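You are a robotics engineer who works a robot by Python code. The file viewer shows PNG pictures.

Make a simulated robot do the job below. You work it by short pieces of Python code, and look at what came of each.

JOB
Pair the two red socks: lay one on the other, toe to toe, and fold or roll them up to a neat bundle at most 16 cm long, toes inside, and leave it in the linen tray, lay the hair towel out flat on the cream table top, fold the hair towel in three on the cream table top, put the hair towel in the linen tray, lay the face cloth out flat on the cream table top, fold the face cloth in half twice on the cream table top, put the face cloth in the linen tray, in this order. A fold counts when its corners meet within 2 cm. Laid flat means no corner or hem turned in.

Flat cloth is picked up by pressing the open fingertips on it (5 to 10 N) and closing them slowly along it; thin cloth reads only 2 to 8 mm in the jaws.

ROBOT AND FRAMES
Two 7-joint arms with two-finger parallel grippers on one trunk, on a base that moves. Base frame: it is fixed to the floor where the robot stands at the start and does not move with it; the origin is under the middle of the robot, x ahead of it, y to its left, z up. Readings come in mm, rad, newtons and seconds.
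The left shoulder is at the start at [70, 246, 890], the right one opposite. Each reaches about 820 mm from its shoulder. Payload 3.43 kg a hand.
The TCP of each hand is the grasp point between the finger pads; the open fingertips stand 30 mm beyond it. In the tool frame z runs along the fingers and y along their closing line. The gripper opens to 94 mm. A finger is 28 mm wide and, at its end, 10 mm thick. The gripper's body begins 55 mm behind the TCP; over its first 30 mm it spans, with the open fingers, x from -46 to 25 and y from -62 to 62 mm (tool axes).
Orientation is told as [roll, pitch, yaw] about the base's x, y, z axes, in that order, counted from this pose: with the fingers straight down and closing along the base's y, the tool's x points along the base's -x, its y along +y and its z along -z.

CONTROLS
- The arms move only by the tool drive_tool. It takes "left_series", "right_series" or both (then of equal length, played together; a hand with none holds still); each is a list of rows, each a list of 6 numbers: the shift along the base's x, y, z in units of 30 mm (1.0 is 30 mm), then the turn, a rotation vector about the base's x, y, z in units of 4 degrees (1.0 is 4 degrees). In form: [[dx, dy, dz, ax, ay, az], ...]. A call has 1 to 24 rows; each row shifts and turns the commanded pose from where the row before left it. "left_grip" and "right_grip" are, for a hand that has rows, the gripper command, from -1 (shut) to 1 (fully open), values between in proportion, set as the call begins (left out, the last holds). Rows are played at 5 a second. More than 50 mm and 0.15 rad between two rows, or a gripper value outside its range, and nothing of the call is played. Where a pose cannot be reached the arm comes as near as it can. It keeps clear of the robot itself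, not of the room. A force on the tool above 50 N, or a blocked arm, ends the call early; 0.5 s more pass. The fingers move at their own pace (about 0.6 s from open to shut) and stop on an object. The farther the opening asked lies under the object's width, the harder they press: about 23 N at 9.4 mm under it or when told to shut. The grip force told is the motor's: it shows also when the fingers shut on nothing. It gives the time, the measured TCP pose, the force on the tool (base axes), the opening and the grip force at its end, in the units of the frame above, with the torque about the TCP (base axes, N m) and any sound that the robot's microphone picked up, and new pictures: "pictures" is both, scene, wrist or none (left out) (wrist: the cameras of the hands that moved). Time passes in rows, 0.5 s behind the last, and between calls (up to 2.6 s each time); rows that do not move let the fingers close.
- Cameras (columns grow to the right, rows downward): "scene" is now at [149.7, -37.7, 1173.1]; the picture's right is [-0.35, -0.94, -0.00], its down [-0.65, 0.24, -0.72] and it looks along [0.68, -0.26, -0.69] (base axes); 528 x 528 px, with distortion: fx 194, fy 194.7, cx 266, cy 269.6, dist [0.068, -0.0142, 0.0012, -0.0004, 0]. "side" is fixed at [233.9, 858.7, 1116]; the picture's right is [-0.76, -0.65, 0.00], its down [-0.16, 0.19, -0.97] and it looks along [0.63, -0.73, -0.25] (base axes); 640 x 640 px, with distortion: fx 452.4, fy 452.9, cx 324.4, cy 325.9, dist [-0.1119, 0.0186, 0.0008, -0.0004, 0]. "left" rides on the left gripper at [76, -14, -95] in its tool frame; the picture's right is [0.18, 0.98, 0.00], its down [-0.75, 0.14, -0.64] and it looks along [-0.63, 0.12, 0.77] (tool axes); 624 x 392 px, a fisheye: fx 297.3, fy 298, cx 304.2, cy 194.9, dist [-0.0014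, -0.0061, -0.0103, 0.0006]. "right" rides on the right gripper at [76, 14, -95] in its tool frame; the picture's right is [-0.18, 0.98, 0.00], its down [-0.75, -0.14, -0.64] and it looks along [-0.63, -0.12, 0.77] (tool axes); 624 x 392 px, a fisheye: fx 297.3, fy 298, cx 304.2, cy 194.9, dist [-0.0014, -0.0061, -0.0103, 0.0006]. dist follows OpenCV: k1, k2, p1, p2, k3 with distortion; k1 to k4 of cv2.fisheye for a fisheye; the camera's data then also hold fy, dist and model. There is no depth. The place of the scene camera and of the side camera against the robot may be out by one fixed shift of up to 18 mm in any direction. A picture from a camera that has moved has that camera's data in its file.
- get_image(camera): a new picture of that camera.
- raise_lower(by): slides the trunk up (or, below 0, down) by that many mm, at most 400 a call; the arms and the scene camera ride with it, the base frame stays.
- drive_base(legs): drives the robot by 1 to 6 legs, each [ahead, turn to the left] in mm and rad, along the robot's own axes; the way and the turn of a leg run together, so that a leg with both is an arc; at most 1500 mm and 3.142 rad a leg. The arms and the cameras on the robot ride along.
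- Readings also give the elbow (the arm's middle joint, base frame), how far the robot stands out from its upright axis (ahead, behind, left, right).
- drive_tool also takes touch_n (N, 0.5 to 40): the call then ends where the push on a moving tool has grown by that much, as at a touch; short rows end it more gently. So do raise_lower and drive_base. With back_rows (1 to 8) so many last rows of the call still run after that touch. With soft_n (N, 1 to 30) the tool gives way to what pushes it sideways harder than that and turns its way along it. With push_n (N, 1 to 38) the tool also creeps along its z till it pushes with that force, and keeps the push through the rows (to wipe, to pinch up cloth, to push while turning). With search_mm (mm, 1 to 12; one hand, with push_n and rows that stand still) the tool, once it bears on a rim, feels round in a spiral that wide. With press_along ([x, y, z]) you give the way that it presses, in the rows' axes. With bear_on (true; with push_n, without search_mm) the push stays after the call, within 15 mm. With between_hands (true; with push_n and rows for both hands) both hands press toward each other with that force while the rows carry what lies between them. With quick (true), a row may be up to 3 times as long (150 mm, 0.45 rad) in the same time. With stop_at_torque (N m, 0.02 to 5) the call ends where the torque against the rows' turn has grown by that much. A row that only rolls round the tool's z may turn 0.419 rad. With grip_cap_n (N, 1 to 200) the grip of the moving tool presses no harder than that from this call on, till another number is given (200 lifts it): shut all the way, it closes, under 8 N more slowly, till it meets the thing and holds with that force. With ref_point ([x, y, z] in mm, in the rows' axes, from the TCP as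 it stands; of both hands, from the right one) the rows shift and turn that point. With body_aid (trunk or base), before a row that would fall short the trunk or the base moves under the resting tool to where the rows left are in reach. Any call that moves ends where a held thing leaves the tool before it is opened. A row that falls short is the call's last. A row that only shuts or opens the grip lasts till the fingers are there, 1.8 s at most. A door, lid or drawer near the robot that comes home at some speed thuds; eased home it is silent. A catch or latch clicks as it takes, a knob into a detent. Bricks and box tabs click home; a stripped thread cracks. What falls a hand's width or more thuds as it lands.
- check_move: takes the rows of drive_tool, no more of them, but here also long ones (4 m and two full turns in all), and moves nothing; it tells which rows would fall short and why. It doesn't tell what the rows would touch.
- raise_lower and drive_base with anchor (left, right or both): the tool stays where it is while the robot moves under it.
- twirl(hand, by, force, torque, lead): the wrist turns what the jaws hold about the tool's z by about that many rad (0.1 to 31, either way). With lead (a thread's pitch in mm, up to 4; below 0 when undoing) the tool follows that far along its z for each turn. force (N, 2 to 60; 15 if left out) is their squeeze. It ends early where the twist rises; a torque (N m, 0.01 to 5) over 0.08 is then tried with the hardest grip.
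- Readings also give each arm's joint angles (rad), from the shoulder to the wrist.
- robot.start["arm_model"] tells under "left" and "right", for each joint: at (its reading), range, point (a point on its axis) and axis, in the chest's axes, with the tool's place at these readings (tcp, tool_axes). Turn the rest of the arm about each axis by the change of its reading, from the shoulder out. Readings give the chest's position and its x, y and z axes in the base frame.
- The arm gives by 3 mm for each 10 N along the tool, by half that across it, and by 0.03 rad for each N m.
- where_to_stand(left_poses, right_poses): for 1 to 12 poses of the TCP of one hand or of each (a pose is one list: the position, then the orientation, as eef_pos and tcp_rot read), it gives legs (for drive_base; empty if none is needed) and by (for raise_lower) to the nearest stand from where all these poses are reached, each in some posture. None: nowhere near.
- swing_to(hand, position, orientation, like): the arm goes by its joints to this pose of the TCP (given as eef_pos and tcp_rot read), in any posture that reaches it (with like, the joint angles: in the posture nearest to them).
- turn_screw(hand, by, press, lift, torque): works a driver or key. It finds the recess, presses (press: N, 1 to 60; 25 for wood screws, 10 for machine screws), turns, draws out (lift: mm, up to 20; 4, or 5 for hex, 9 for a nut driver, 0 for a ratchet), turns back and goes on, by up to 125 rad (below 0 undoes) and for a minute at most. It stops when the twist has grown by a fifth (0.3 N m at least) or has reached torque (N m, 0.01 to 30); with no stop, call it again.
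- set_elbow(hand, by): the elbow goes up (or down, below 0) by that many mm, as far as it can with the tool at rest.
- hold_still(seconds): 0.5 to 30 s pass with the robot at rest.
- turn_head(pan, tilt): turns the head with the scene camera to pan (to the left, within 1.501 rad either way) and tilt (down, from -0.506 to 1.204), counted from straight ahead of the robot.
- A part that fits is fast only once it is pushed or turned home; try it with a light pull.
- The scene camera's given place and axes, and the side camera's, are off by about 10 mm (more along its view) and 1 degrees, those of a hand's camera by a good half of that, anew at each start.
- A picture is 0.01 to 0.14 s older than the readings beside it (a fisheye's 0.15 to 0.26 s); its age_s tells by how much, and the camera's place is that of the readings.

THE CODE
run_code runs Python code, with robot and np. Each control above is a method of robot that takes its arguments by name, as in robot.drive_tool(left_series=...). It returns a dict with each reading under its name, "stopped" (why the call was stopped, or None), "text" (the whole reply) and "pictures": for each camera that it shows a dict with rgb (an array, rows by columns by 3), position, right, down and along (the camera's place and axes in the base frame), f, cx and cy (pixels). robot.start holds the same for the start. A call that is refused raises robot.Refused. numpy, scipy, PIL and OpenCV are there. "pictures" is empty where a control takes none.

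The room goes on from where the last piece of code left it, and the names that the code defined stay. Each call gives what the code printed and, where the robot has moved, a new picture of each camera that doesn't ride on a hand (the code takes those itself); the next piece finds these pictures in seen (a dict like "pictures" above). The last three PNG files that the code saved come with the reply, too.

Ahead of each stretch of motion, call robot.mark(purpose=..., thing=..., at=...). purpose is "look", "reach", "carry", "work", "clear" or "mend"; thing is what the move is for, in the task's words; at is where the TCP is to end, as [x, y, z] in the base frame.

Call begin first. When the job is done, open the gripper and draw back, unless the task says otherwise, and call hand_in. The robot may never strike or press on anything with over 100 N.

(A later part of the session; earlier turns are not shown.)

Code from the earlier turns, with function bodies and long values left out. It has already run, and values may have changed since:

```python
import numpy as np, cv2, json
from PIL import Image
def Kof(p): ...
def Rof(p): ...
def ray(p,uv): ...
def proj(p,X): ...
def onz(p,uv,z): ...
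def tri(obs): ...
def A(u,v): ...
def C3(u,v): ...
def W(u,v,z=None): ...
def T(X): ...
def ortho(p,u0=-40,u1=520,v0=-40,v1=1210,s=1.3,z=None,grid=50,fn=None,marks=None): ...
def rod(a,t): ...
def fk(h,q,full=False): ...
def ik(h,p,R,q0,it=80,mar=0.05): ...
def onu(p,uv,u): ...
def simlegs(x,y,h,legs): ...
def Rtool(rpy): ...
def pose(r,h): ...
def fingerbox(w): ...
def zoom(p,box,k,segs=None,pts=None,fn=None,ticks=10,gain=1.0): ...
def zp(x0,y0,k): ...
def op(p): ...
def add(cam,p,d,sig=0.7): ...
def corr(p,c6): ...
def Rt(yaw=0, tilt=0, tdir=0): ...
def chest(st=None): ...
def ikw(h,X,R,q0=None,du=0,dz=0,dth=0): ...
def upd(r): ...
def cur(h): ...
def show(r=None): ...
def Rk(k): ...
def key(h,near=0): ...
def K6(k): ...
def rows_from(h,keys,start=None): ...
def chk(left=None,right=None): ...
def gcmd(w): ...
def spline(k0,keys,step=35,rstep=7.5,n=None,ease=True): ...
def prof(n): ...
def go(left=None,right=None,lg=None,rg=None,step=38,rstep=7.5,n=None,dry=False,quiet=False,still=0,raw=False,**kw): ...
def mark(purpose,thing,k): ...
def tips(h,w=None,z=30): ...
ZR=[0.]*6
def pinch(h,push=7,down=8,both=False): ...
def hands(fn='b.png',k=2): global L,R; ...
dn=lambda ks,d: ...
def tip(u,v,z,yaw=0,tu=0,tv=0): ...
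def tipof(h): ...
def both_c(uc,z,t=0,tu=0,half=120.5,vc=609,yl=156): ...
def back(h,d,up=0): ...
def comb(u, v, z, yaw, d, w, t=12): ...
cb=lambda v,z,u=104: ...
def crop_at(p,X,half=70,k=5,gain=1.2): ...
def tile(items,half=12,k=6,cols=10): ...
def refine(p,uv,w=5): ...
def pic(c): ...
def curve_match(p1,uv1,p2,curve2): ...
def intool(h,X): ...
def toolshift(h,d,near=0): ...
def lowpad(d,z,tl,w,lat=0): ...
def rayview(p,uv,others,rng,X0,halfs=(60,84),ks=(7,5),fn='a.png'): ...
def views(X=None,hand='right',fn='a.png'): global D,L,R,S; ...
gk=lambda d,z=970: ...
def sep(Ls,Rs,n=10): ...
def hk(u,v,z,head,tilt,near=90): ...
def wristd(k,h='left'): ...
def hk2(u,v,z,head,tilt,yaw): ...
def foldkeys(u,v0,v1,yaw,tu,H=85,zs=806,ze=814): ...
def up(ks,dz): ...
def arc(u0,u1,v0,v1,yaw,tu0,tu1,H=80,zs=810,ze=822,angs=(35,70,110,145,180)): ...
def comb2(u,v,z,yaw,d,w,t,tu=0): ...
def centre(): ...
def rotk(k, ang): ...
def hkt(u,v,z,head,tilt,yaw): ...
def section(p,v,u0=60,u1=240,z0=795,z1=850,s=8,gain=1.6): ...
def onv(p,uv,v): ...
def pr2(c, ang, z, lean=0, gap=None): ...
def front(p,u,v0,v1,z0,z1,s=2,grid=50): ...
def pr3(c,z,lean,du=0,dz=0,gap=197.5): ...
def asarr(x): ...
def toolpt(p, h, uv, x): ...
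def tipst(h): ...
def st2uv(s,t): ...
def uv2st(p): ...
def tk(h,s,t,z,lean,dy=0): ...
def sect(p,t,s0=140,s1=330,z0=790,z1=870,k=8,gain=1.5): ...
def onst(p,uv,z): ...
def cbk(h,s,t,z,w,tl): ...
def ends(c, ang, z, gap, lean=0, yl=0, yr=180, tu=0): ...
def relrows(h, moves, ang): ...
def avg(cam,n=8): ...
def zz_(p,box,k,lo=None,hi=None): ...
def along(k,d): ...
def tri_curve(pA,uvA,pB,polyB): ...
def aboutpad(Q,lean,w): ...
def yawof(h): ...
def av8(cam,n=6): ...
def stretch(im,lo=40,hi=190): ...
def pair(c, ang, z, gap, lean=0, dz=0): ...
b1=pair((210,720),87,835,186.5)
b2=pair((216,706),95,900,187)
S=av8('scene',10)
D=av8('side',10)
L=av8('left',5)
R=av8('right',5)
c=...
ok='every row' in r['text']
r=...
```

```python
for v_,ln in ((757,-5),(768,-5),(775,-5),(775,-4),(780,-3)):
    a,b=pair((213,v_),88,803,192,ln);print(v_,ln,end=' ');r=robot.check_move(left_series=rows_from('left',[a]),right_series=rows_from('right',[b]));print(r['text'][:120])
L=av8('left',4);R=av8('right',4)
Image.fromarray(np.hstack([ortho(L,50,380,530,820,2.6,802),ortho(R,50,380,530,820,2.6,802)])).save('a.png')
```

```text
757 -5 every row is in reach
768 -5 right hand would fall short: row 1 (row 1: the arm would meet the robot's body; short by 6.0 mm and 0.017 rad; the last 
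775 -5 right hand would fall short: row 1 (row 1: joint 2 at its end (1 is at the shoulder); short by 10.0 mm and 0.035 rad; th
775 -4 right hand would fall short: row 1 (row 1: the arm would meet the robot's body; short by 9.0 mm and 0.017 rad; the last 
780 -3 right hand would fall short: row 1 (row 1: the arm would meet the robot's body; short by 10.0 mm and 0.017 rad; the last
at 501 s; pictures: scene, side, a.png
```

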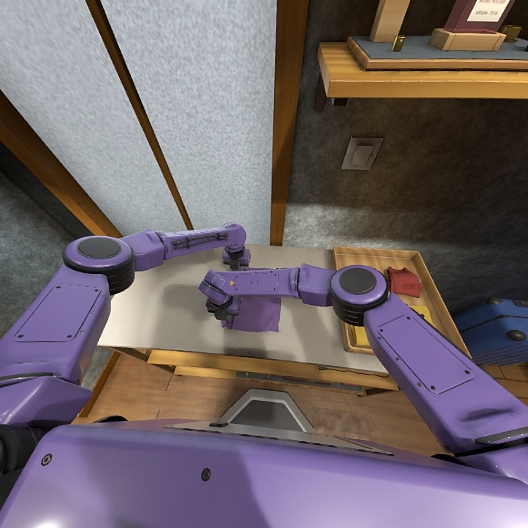

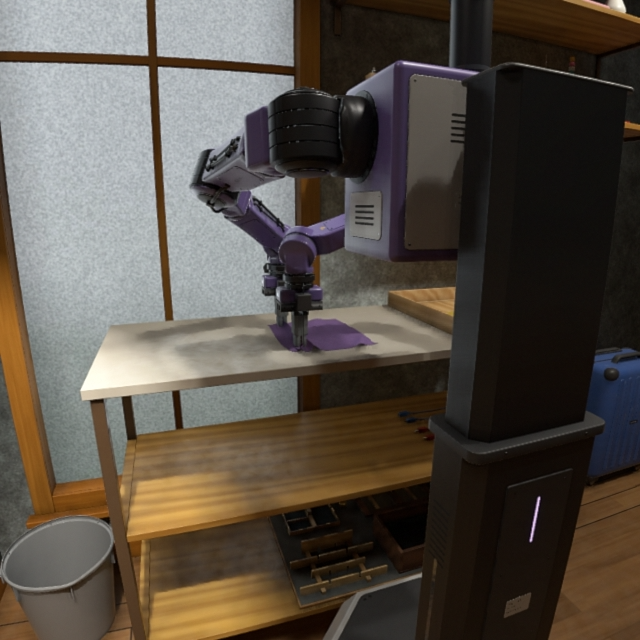

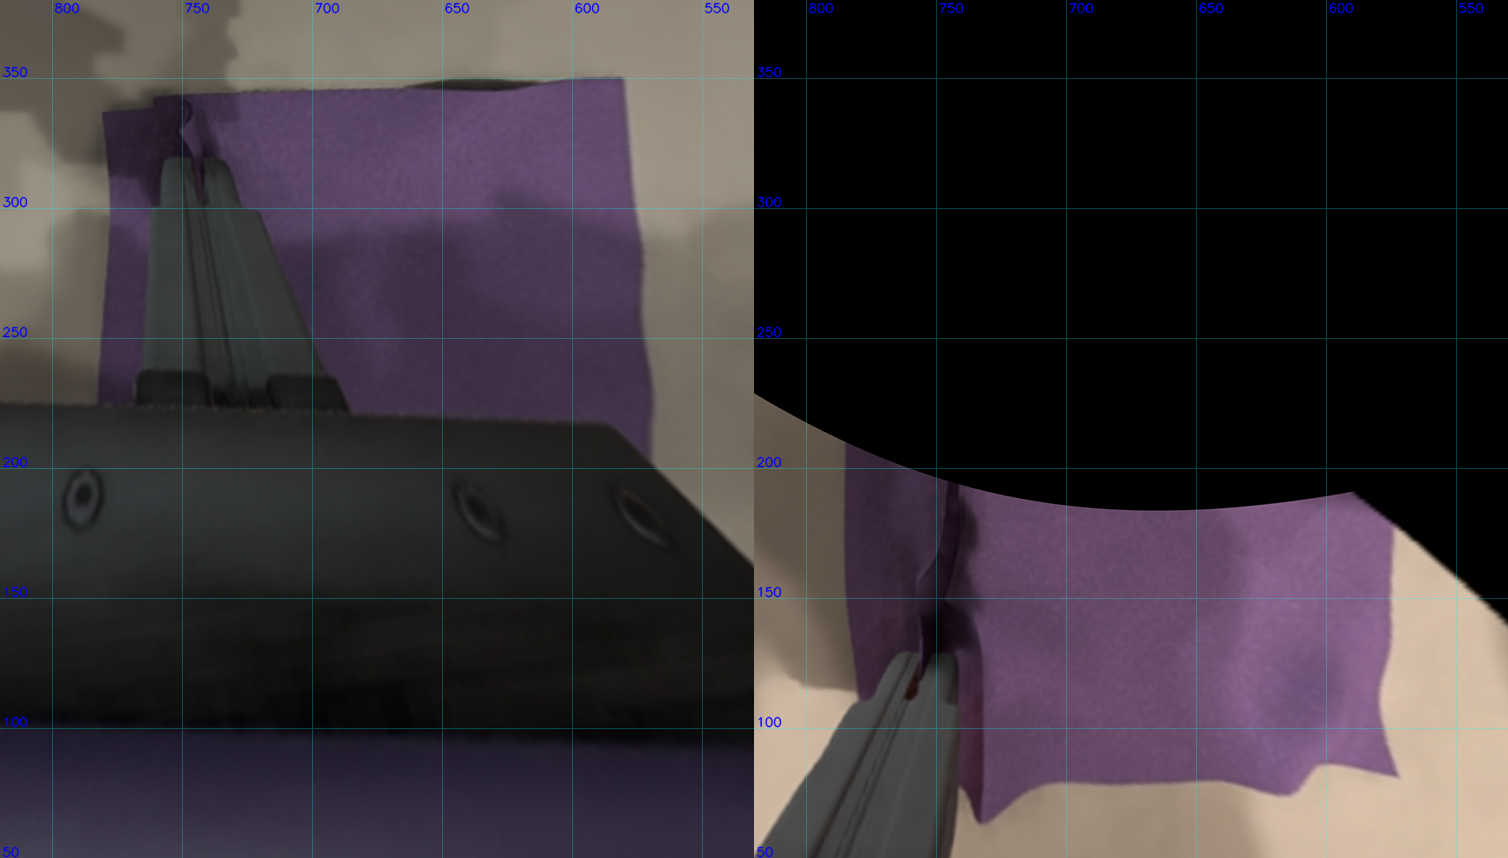

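```python
d0=pair((213,777),89.5,806,192,0);d1=pair((213,803),89.5,801.5,192,6)
print(robot.check_move(left_series=rows_from('left',[d0[0],d1[0]]),right_series=rows_from('right',[d0[1],d1[1]]))['text'][:200])
r=go(left=[d0[0]],right=[d0[1]],dry=True,step=10);ok='every row' in r['text']
if ok:
    mark('mend','face cloth',d1[0])
    r=go(left=[d0[0]],right=[d0[1]],step=10,quiet=True)
    L=av8('left',3);R=av8('right',3)
    Image.fromarray(np.hstack([ortho(L,50,380,550,840,2.6,802),ortho(R,50,380,550,840,2.6,802)])).save('a.png');show(r)
```

```text
every row is in reach
5 rows: every row is in reach
L uvz [308.8 776.1 835.8] yaw,tilt,dir [179.4   0.3  36.3] w 2.1 gf 22.7 F [-0.6, -0.7, 0.3] q [ 1.47  0.47  1.16  1.15 -1.1  -1.31 -2.11] elb [  56.  940. 1171.]
R uvz [115.6 778.7 836.1] yaw,tilt,dir [179.4   0.3 -45.6] w 1.9 gf 23.3 F [0.3, 0.6, 0.8] q [ 1.35 -0.37  1.21  1.    1.12  1.45  1.01] elb [  39.  473. 1140.]
stopped: None clock 503.1
left joints allow a turn about the tool's z of: [0.873, -6.109]
right joints allow a turn about the tool's z of: [2.094, -2.094]
at 503 s; pictures: scene, side, a.png
```

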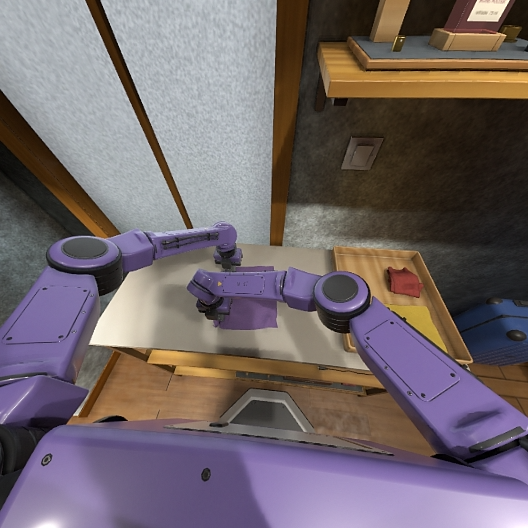

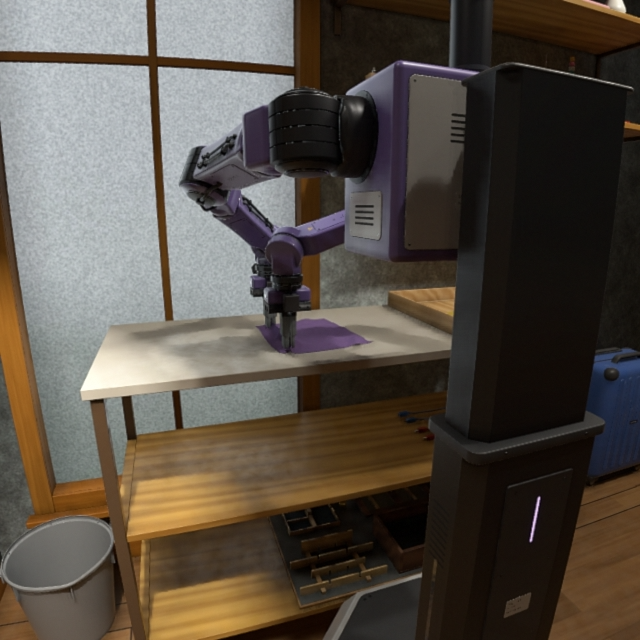

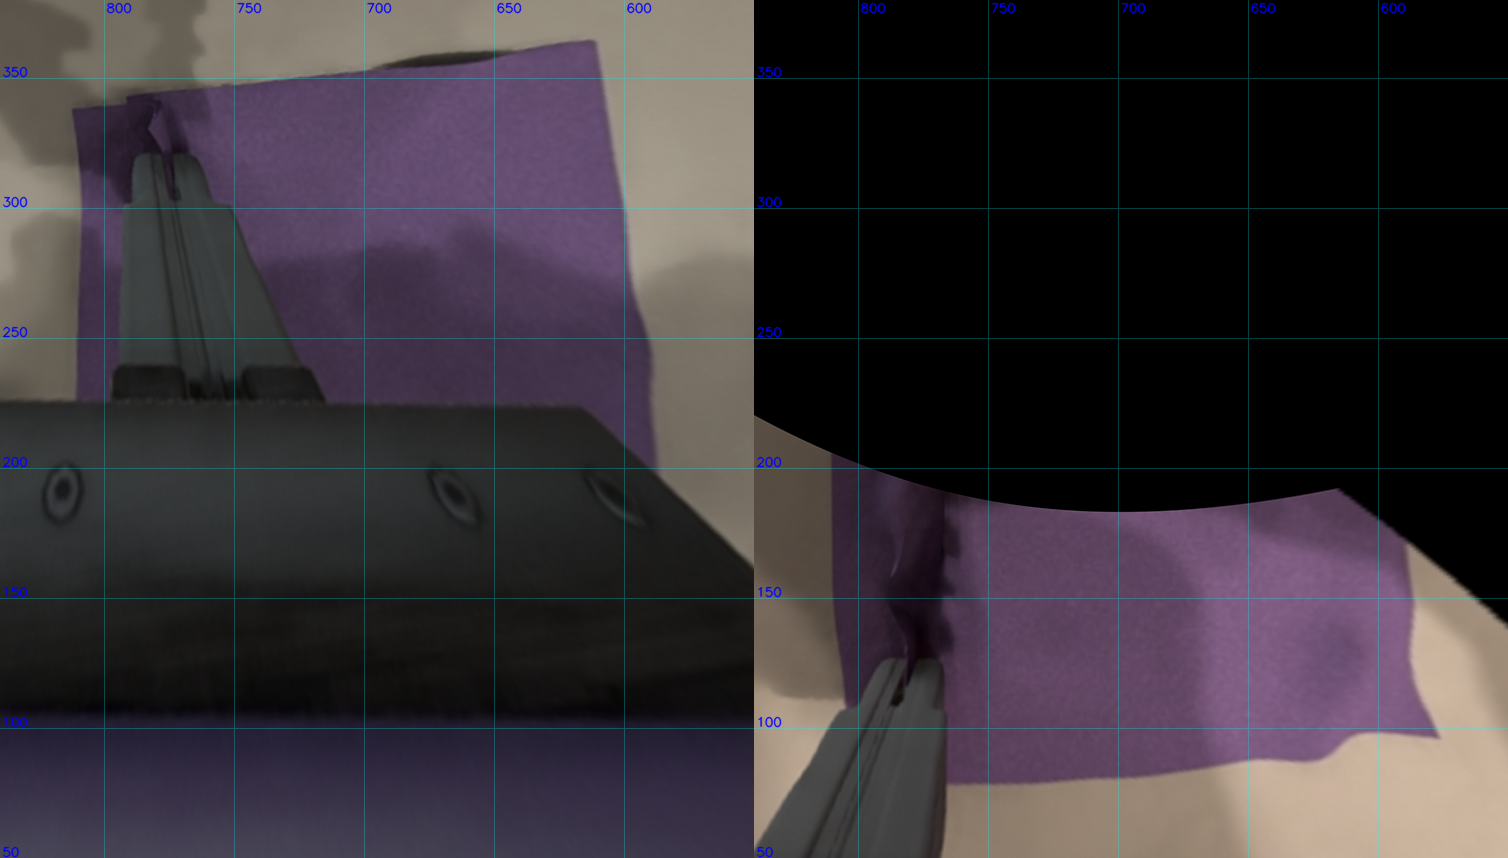

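```python
el=comb(309,796.5,805.5,-180.5,(0,-1),40,12);er=tip(116,778.5,805,179.5)
print(el.round(1))
el2=el+[-7,69,-3,0,0,0];er2=tip(111,805,801.8,183,0,6)
print(robot.check_move(left_series=rows_from('left',[el,el2]),right_series=rows_from('right',[er,er2]))['text'][:200])
mark('mend','face cloth',el2)
r=go(left=[el],right=[er],lg=40,n=4,quiet=True)
r=upd(robot.drive_tool(left_series=[ZR]*3,right_series=[ZR]*3,push_n=4,bear_on=True));show(r)
L=av8('left',3);R=av8('right',3)
Image.fromarray(np.hstack([ortho(L,50,380,550,880,2.4,802),ortho(R,50,380,550,880,2.4,802)])).save('a.png')
```

```text
[ 309.   783.2  840.5 -180.5    0.   -12. ]
every row is in reach
L uvz [308.1 783.  836.1] yaw,tilt,dir [179.4  11.9 -89. ] w 39.8 gf 0.0 F [0.8, 0.0, 3.2] q [ 1.39  0.58  1.28  1.16 -1.02 -1.23 -2.31] elb [  37.  969. 1154.]
R uvz [116.7 778.2 831.2] yaw,tilt,dir [179.4   0.4 -39.2] w 1.9 gf 22.6 F [0.7, -1.3, 2.9] q [ 1.33 -0.38  1.2   0.98  1.12  1.44  1.01] elb [  35.  474. 1141.]
stopped: None clock 505.5
left joints allow a turn about the tool's z of: [0.698, -6.283]
right joints allow a turn about the tool's z of: [2.094, -1.92]
at 506 s; pictures: scene, side, a.png
```

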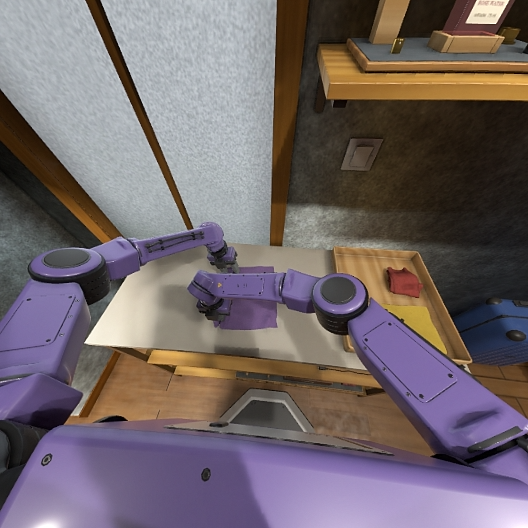

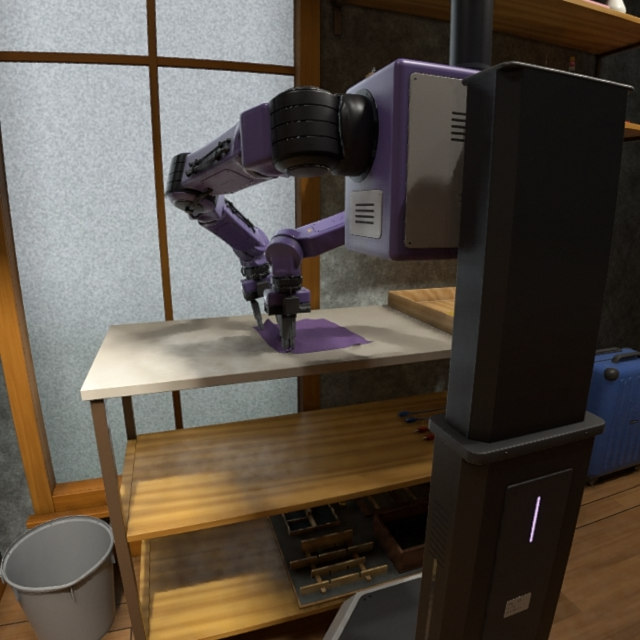

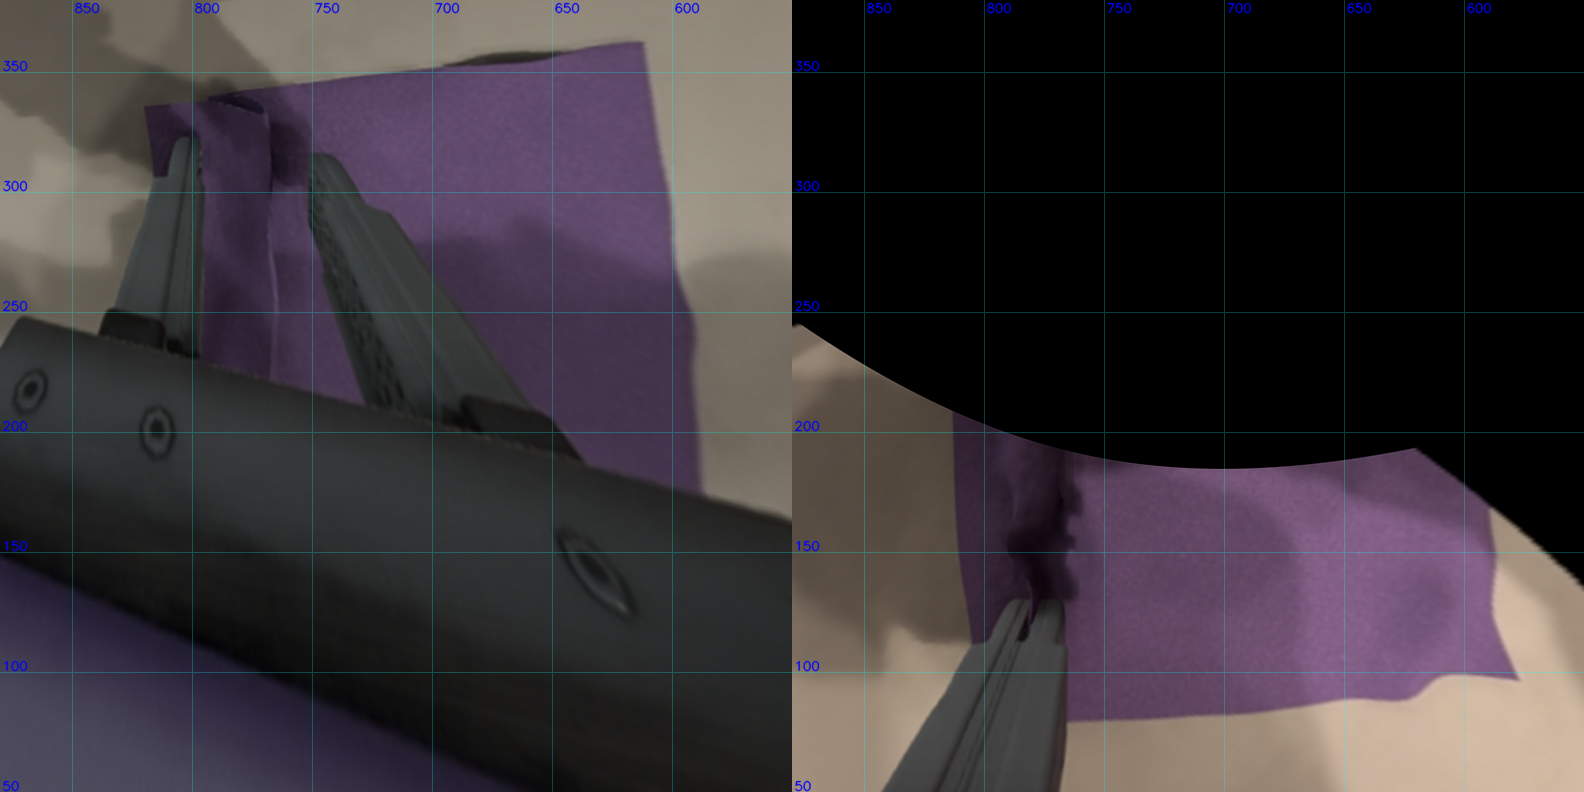

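```python
k0l=key('left',-180);k0r=key('right',180)
ref=comb(308.1,796.5,801,-180.5,(0,-1),40,12);off=k0l-ref;off[3:]=0;print(off.round(1))
def lerp(a,b,t): return a+(b-a)*t
ts=[0,0.08,0.24,0.45,0.66,0.85,0.96,1]
Lk=[comb(308.1-8*t,796.5+64*t,801,-180.5+3*t,(0,-1),40,12+8*min(1,2.2*t))+off for t in ts]
ztr=k0r[2]-30
Rk_=[tip(k0r[0]-3*t,k0r[1]+30*t,ztr+24*np.sin(np.radians(7*t)),179.4+3*t,0,7*t) for t in ts]
ls=rows_from('left',Lk);rs=rows_from('right',Rk_)
txt=robot.check_move(left_series=ls,right_series=rs)['text'];print(txt[:200])
if 'every row' in txt:
    r=upd(robot.drive_tool(left_series=ls,right_series=rs,right_grip=gcmd(34),push_n=4));show(r)
    L=av8('left',3);R=av8('right',3)
    Image.fromarray(np.hstack([ortho(L,40,380,560,900,2.3,802),ortho(R,40,380,560,900,2.3,802)])).save('a.png')
    D=av8('side',5);S=av8('scene',5)
    Image.fromarray(np.hstack([zoom(D,(230,300,380,370),7,gain=1.3),zoom(S,(190,265,290,335),7,gain=1.3)])).save('b.png')
```

```text
[ 0.  -0.2  0.1  0.   0.   0. ]
every row is in reach
L uvz [302.2 846.7 838.8] yaw,tilt,dir [-177.7   20.1  -89.1] w 38.0 gf 0.0 F [-2.4, -3.7, 16.5] q [ 1.34  0.74  1.35  1.13 -0.86 -1.22 -2.52] elb [  11. 1008. 1150.]
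R uvz [112.8 803.7 834.3] yaw,tilt,dir [-177.6    7.1   92.4] w 34.0 gf 0.1 F [0.0, -0.7, 3.4] q [ 1.29 -0.38  1.25  0.96  1.12  1.34  0.97] elb [  33.  473. 1131.]
stopped: None clock 507.7
left joints allow a turn about the tool's z of: [0.524, -6.283]
right joints allow a turn about the tool's z of: [2.094, -2.094]
at 508 s; pictures: scene, side, a.png, b.png
```

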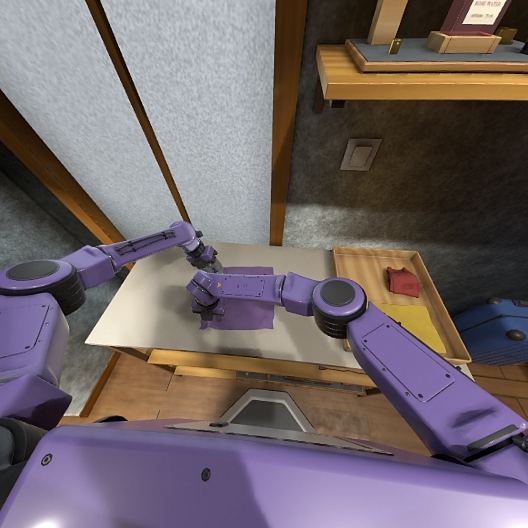

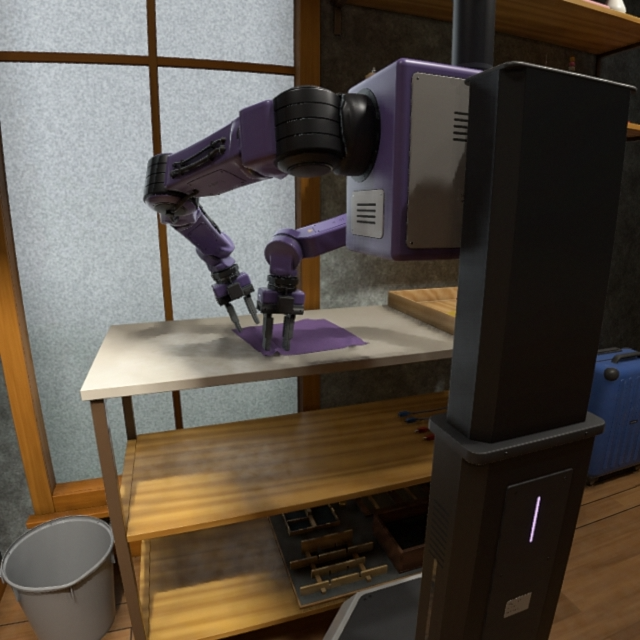

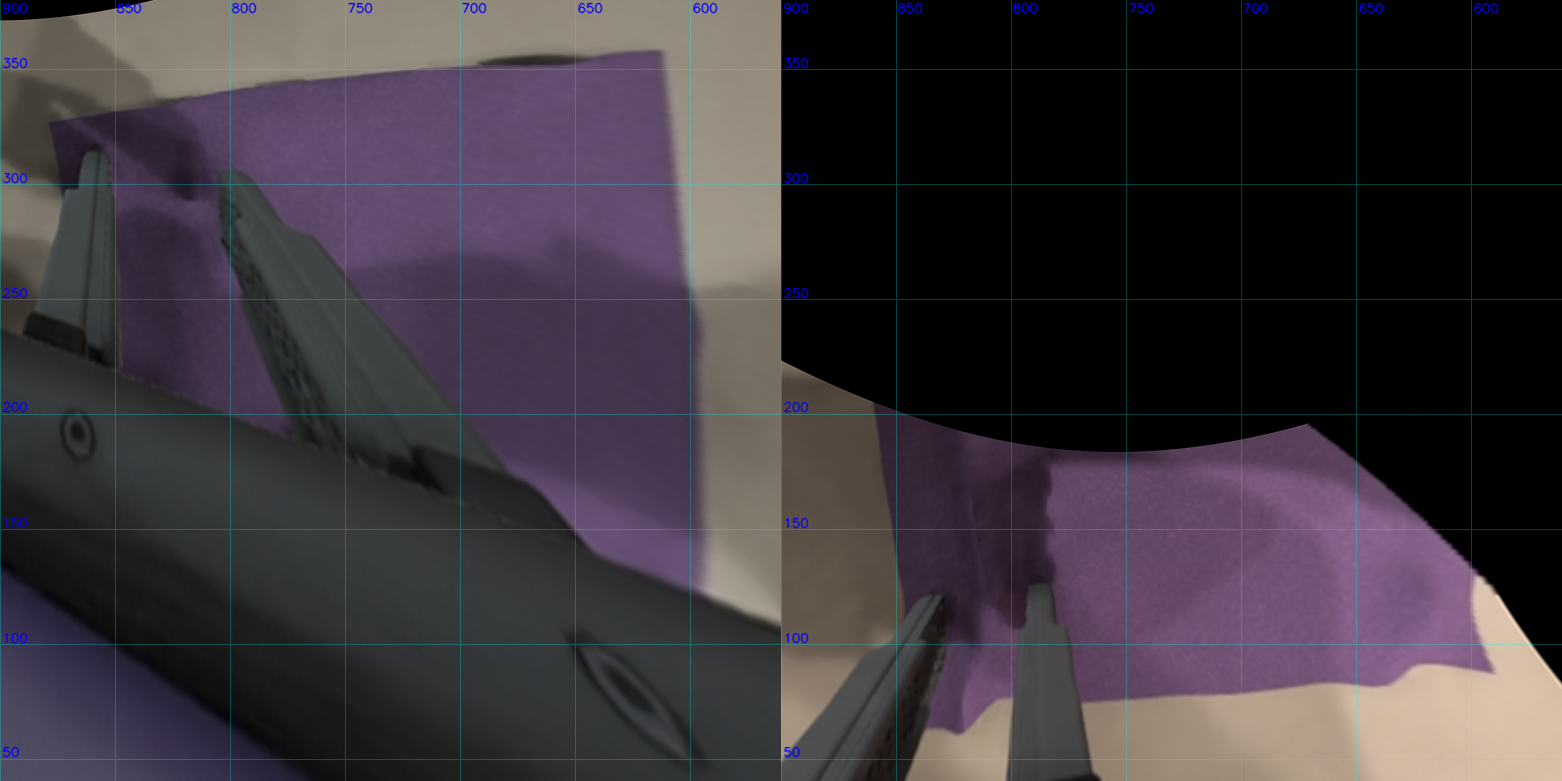

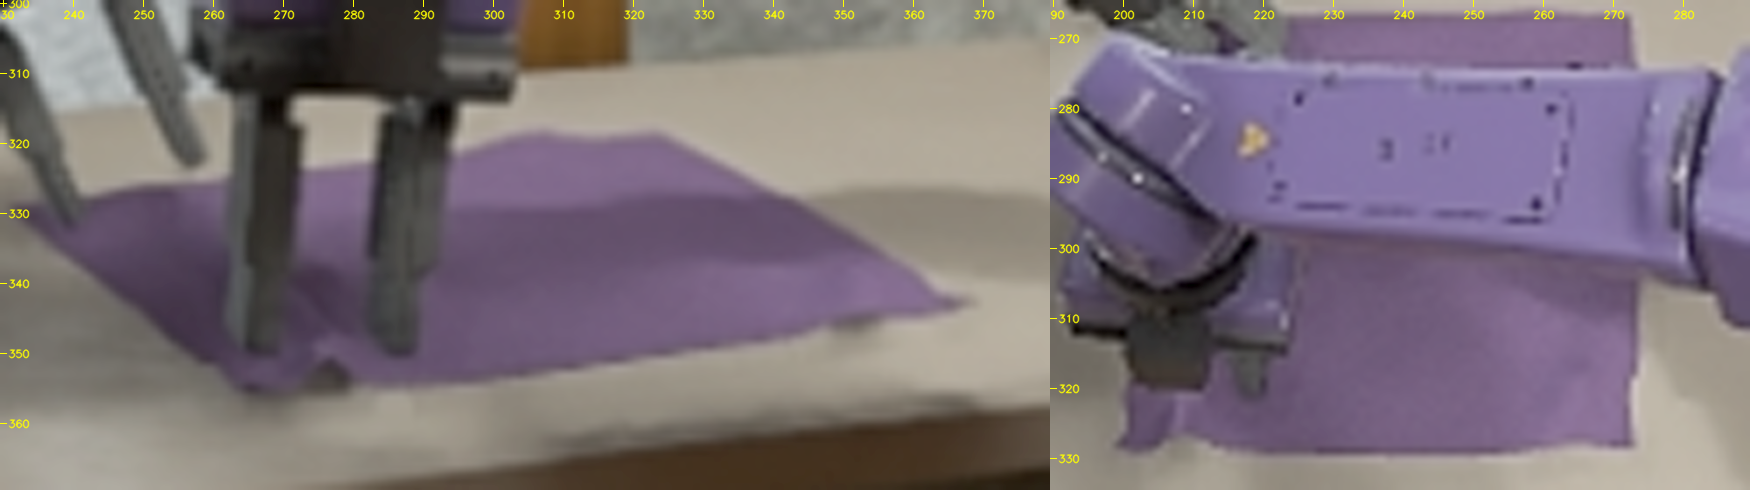

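```python
def sbs(c,ang,z,gap,lean=0):
    # side by side, facing ang; cameras outward; lean = fingers toward the facing way
    a_=np.radians(ang);f_=np.array([np.cos(a_),np.sin(a_)]);s_=np.array([-f_[1],f_[0]]);c=np.array(c,float)
    return tip(*(c+s_*gap/2),z,ang-90,*(lean*f_)),tip(*(c-s_*gap/2),z,ang+90,*(lean*f_))
k0l=key('left',-180);k0r=key('right',180)
upl=k0l+[0,8,40,0,0,4];upr=k0r+[0,-4,40,0,0,0]
hl=np.array([255,935,950,-100,0,0.]);hr=np.array([235,520,950,105,0,0.])
g=sbs((312.6,742),6.5,801,202);print(g)
f_=sbs((128,722),6,828,202,18)
r=chk([upl,hl,g[0],f_[0]],[upr,np.array([160,680,940,150,0,0]),hr,g[1],f_[1]][1:])
```

```text
(array([301.16647541, 842.35075742, 831.        , -83.5       ,
         0.        ,   0.        ]), array([324.03352459, 641.64924258, 831.        ,  96.5       ,
         0.        ,   0.        ]))
right hand would fall short: row 3 (row 3: the arm is stretched; short by 20.0 mm and 0.017 rad; another posture of the arm reaches the last pose; with body_aid the robot looks for a place from which the rows are in reach)
at 508 s; pictures: scene, side
```

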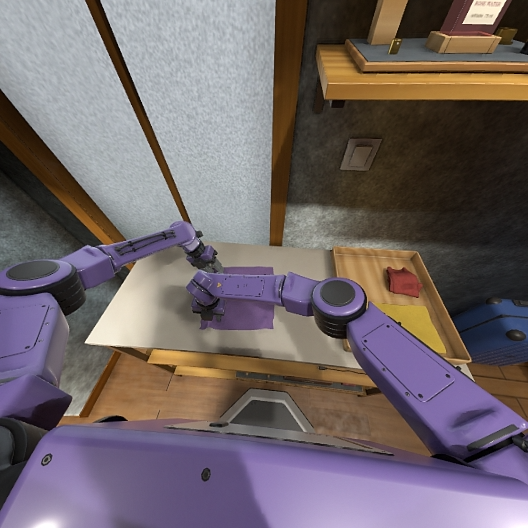

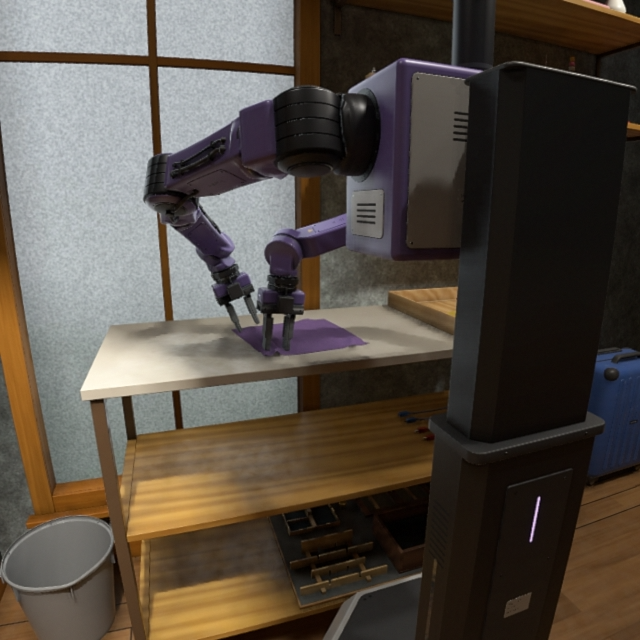

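```python
hl=np.array([250,935,940,-88,0,0.]);hr=np.array([262,555,940,100,0,0.])
pl,pr_=rotk(hl,10),rotk(hr,10);print(pl.round(),pr_.round())
Ls=[upl,pl+[-10,5,-15,-45,0,-5],pl];Rs=[upr,np.array([185,640,935,140,0,0.]),pr_]
r=go(left=Ls,right=Rs,dry=True);ok='every row' in r['text']
if ok:
    mark('clear','face cloth',hl)
    r=go(left=Ls,right=Rs,quiet=True)
    r=upd(robot.drive_base(legs=[[0,float(np.radians(10))]]));show(r);print(centre())
    S=av8('scene',10);D=av8('side',10);L=av8('left',4);R=av8('right',4)
    Image.fromarray(stretch(ortho(S,30,390,560,910,3,802),30,200)).save('a.png')
    Image.fromarray(zoom(D,(220,300,380,370),9,gain=1.2)).save('b.png')
    Image.fromarray(np.hstack([ortho(L,40,380,560,900,2.3,802),ortho(R,40,380,560,900,2.3,802)])).save('c.png')
```

```text
[302. 837. 940. -98.   0.   0.] [248. 461. 940.  90.   0.   0.]
18 rows: every row is in reach
L uvz [246.3 939.3 930.4] yaw,tilt,dir [-87.7   0.7 -83. ] w 40.2 gf 0.0 F [-0.6, -0.1, 0.2] q [ 1.78  0.66  0.99  1.37 -0.9  -1.38 -0.72] elb [ -48. 1040. 1244.]
R uvz [264.1 556.7 937.6] yaw,tilt,dir [1.003e+02 1.000e-01 3.680e+01] w 34.0 gf 0.0 F [0.3, 0.1, -0.3] q [1.55 0.59 1.37 1.57 1.07 1.62 2.07] elb [ 107.  266. 1196.]
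stopped: None clock 513.2
(array([-286.08392185,  585.74631365]), np.float64(10.192224200510175))
at 513 s; pictures: scene, side, a.png, b.png, c.png
```

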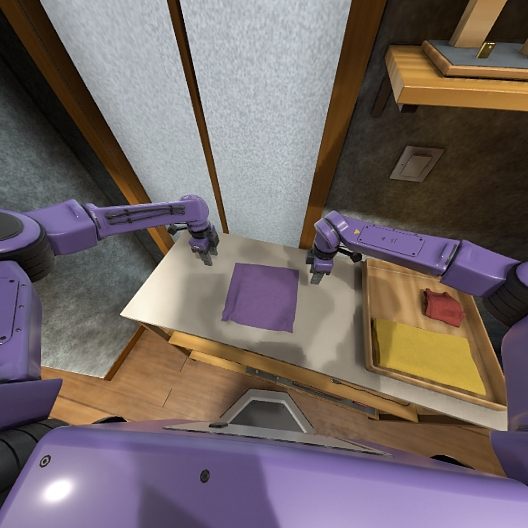

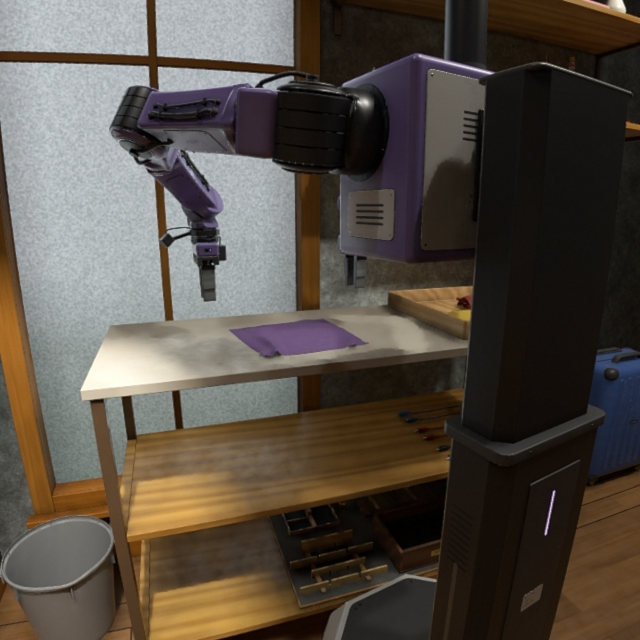

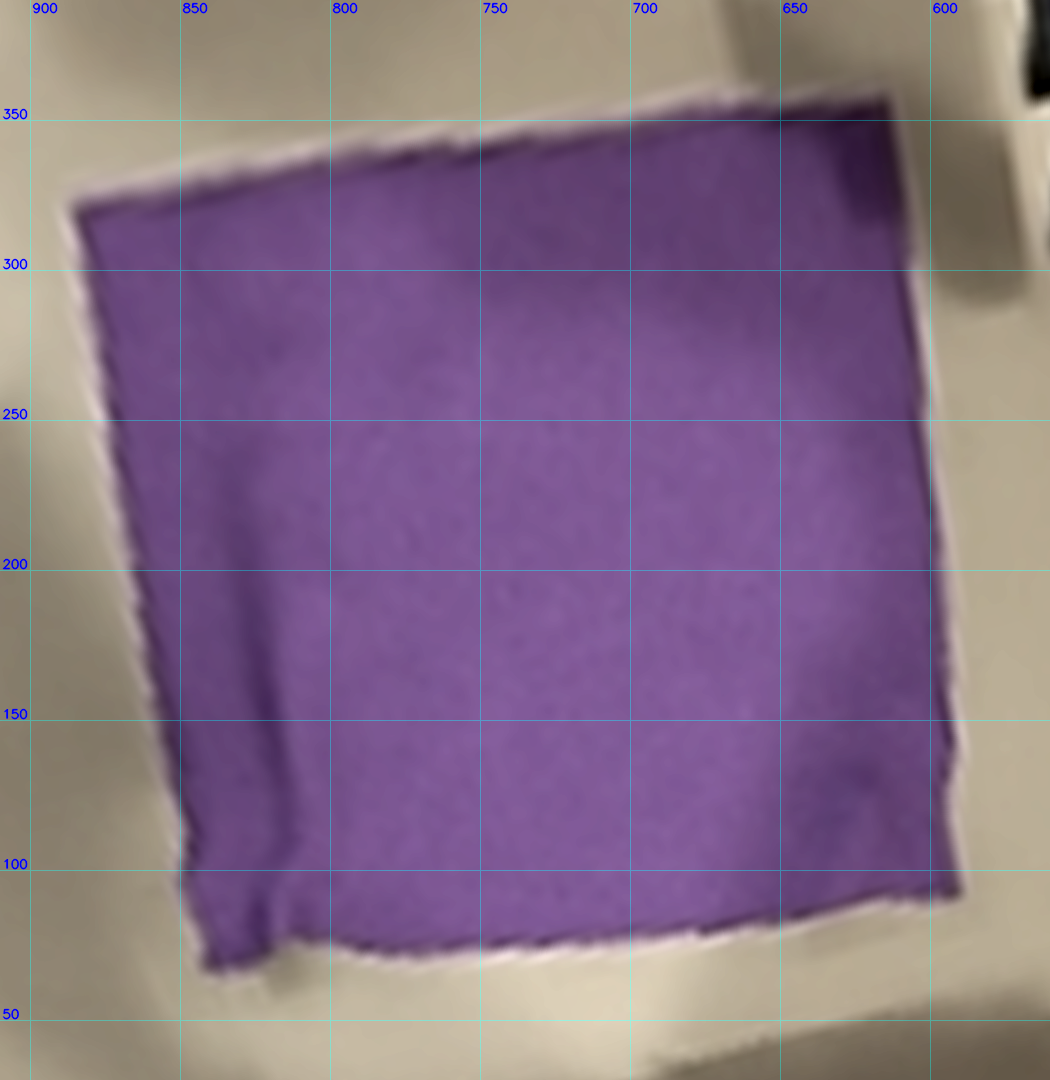

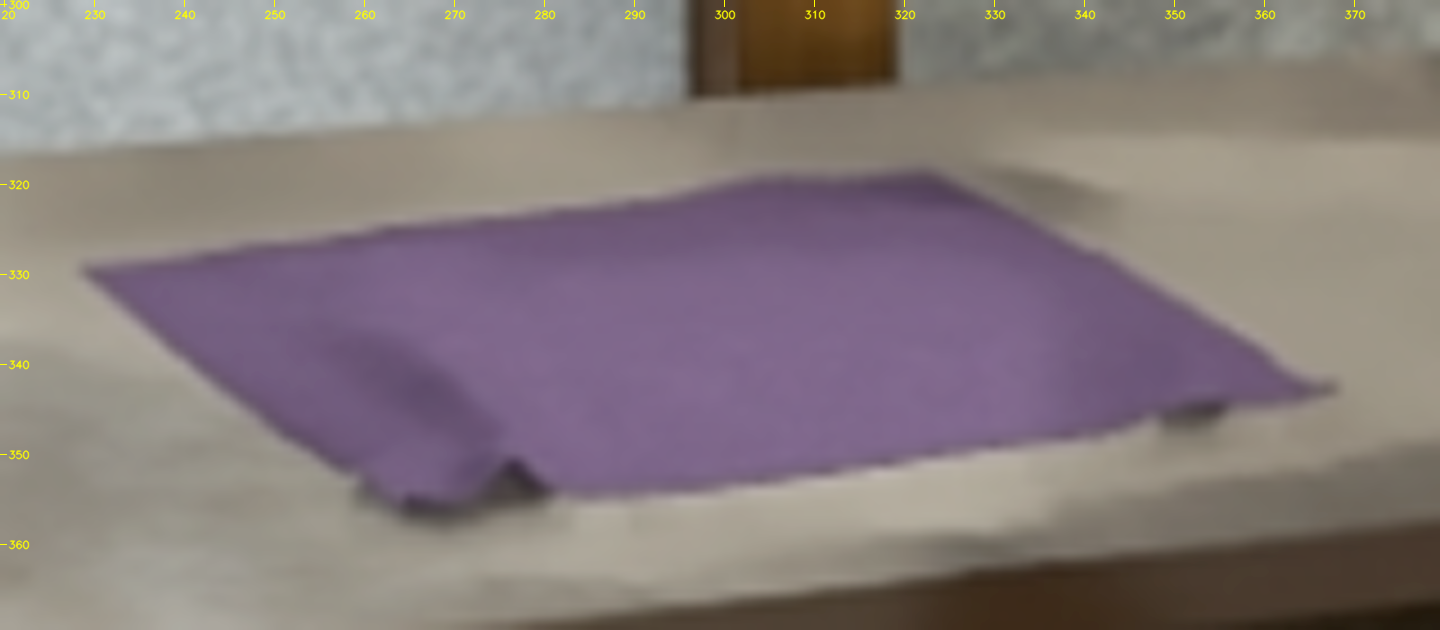

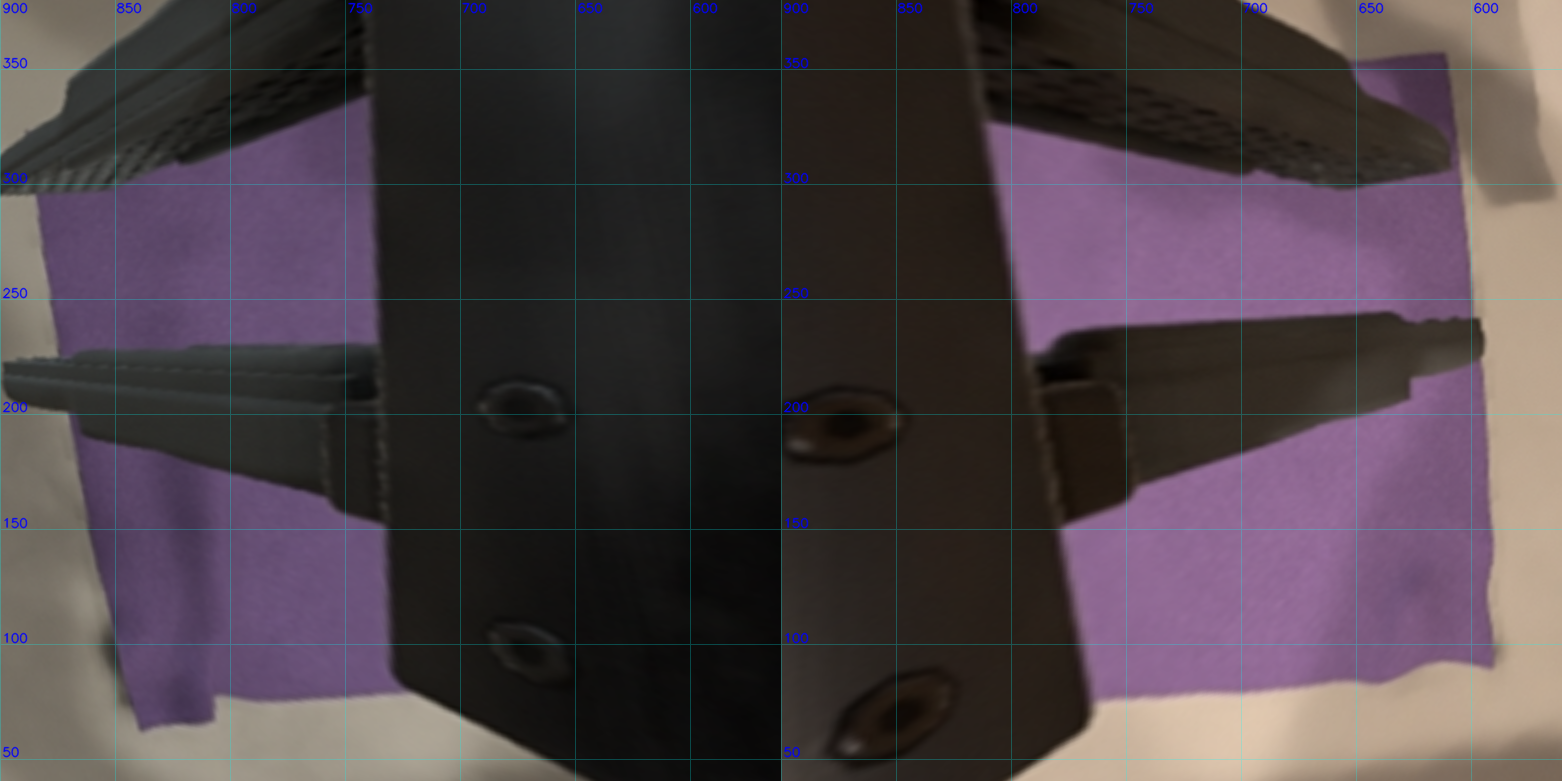

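```python
sl=tip(112,846,808,-84);sr=tip(133,598,808,92)
Ls=[sl+[18,12,42,0,0,0],sl];Rs=[sr+[18,-6,44,0,0,0],sr]
r=go(left=Ls,right=Rs,dry=True);ok='every row' in r['text']
if ok:
    mark('work','face cloth',sl+[-2,17,-7,0,0,0])
    r=go(left=Ls,right=Rs,lg=46,rg=46,step=32)
    L=av8('left',3);R=av8('right',3)
    Image.fromarray(np.hstack([ortho(L,40,220,760,920,4.5,802),ortho(R,40,220,530,690,4.5,802)])).save('a.png')
```

```text
7 rows: every row is in reach
L uvz [113.4 843.9 839.3] yaw,tilt,dir [-83.9   0.1  96.1] w 46.2 gf 0.0 F [0.1, 0.2, 0.4] q [ 1.76  0.69  0.81  1.9  -1.35 -1.08 -0.18] elb [ -57. 1050. 1233.]
R uvz [131.3 597.  838.7] yaw,tilt,dir [ 92.2   0.1 -87.8] w 46.1 gf 0.1 F [0.4, 0.1, -0.7] q [1.34 0.53 1.3  1.84 0.82 1.49 2.67] elb [ 102.  283. 1140.]
stopped: None clock 515.4
left joints allow a turn about the tool's z of: [2.793, -4.887]
right joints allow a turn about the tool's z of: [1.571, -5.934]
at 515 s; pictures: scene, side, a.png
```

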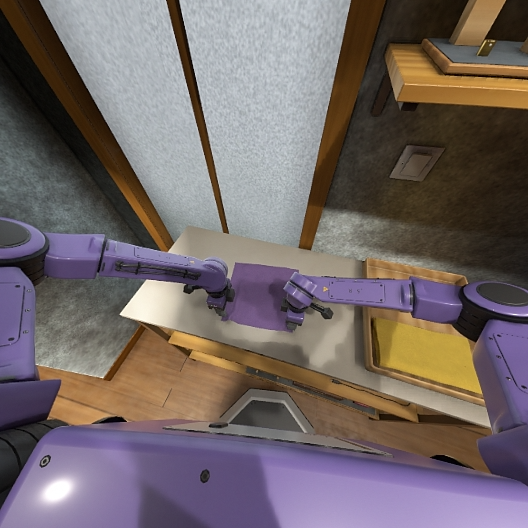

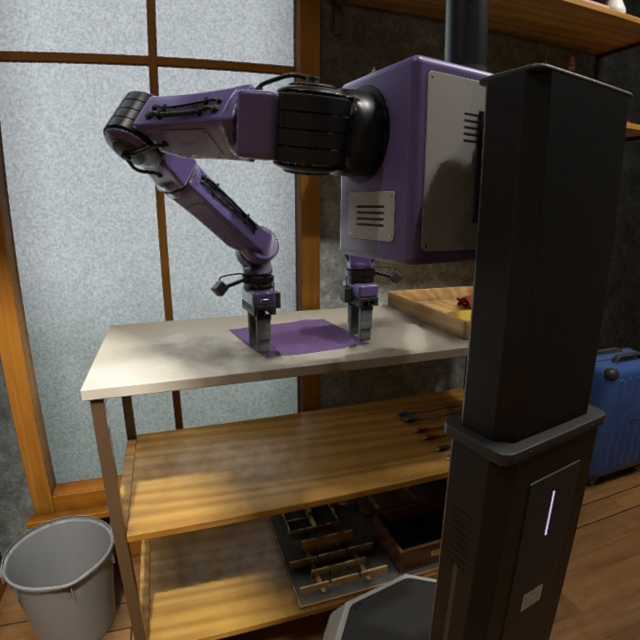

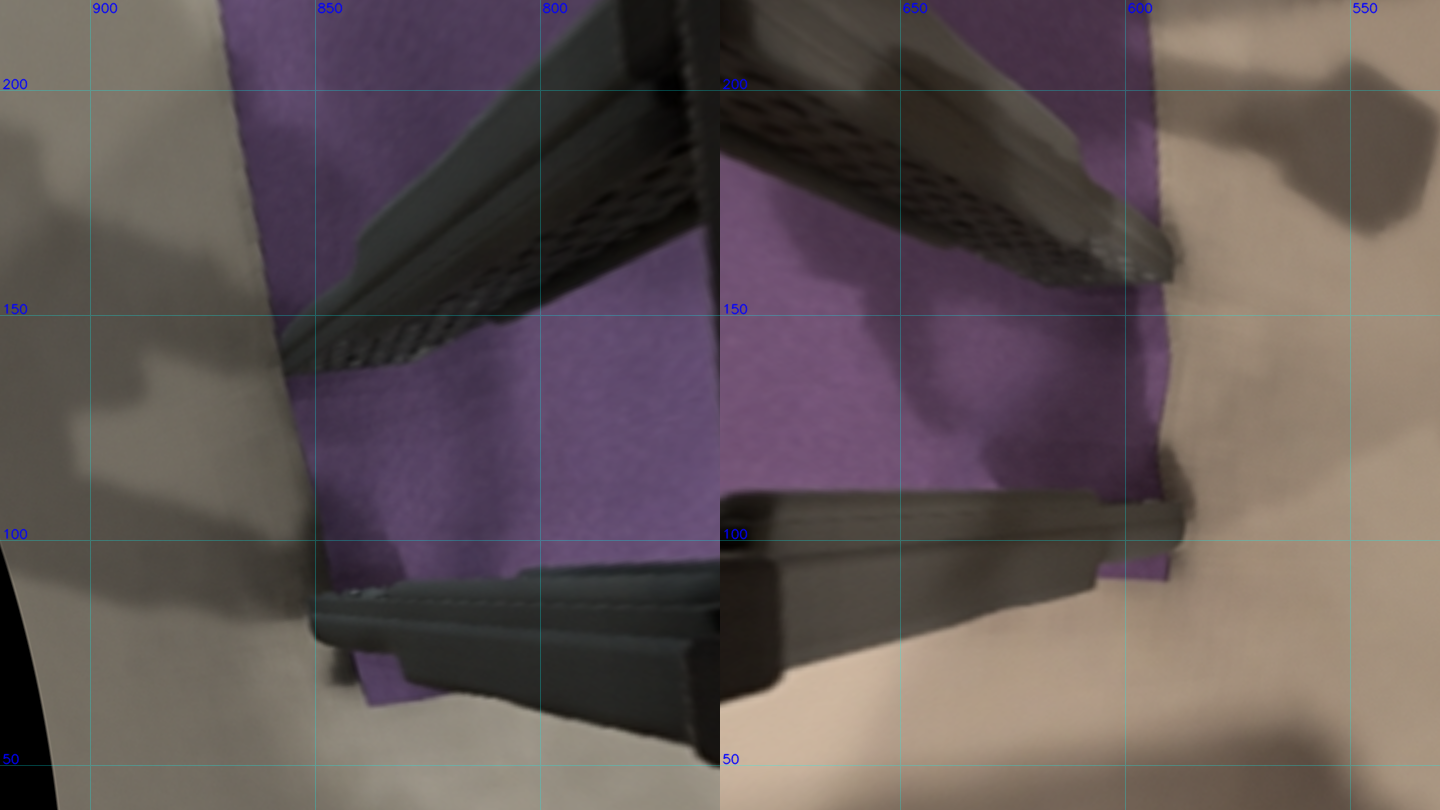

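```python
k0l=key('left',-90);k0r=key('right',90)
ts=[0,0,0,0,0.12,0.38,0.68,0.92,1]
Lk=[k0l+t*np.array([-2,16,0,-5,0,0]) for t in ts];Rk_=[k0r+t*np.array([0,-5,0,4,0,0]) for t in ts]
r=upd(robot.drive_tool(left_series=rows_from('left',Lk),right_series=rows_from('right',Rk_),push_n=4));show(r)
L=av8('left',3);R=av8('right',3);D=av8('side',5)
Image.fromarray(np.hstack([ortho(L,40,220,760,920,4.5,802),ortho(R,40,220,530,690,4.5,802)])).save('a.png')
Image.fromarray(zoom(D,(220,300,380,370),9,gain=1.2)).save('b.png')
```

```text
L uvz [111.8 858.3 830.7] yaw,tilt,dir [-89.    0.4 -70.6] w 46.2 gf 0.1 F [-0.6, -1.1, 5.8] q [ 1.75  0.73  0.8   1.89 -1.37 -1.06 -0.31] elb [ -63. 1054. 1228.]
R uvz [131.  592.6 832. ] yaw,tilt,dir [95.7  0.3 95.7] w 46.1 gf 0.1 F [1.1, 1.3, 5.6] q [1.33 0.54 1.28 1.84 0.83 1.46 2.61] elb [ 102.  278. 1136.]
stopped: None clock 517.6
left joints allow a turn about the tool's z of: [2.618, -5.061]
right joints allow a turn about the tool's z of: [1.571, -5.76]
at 518 s; pictures: scene, side, a.png, b.png
```

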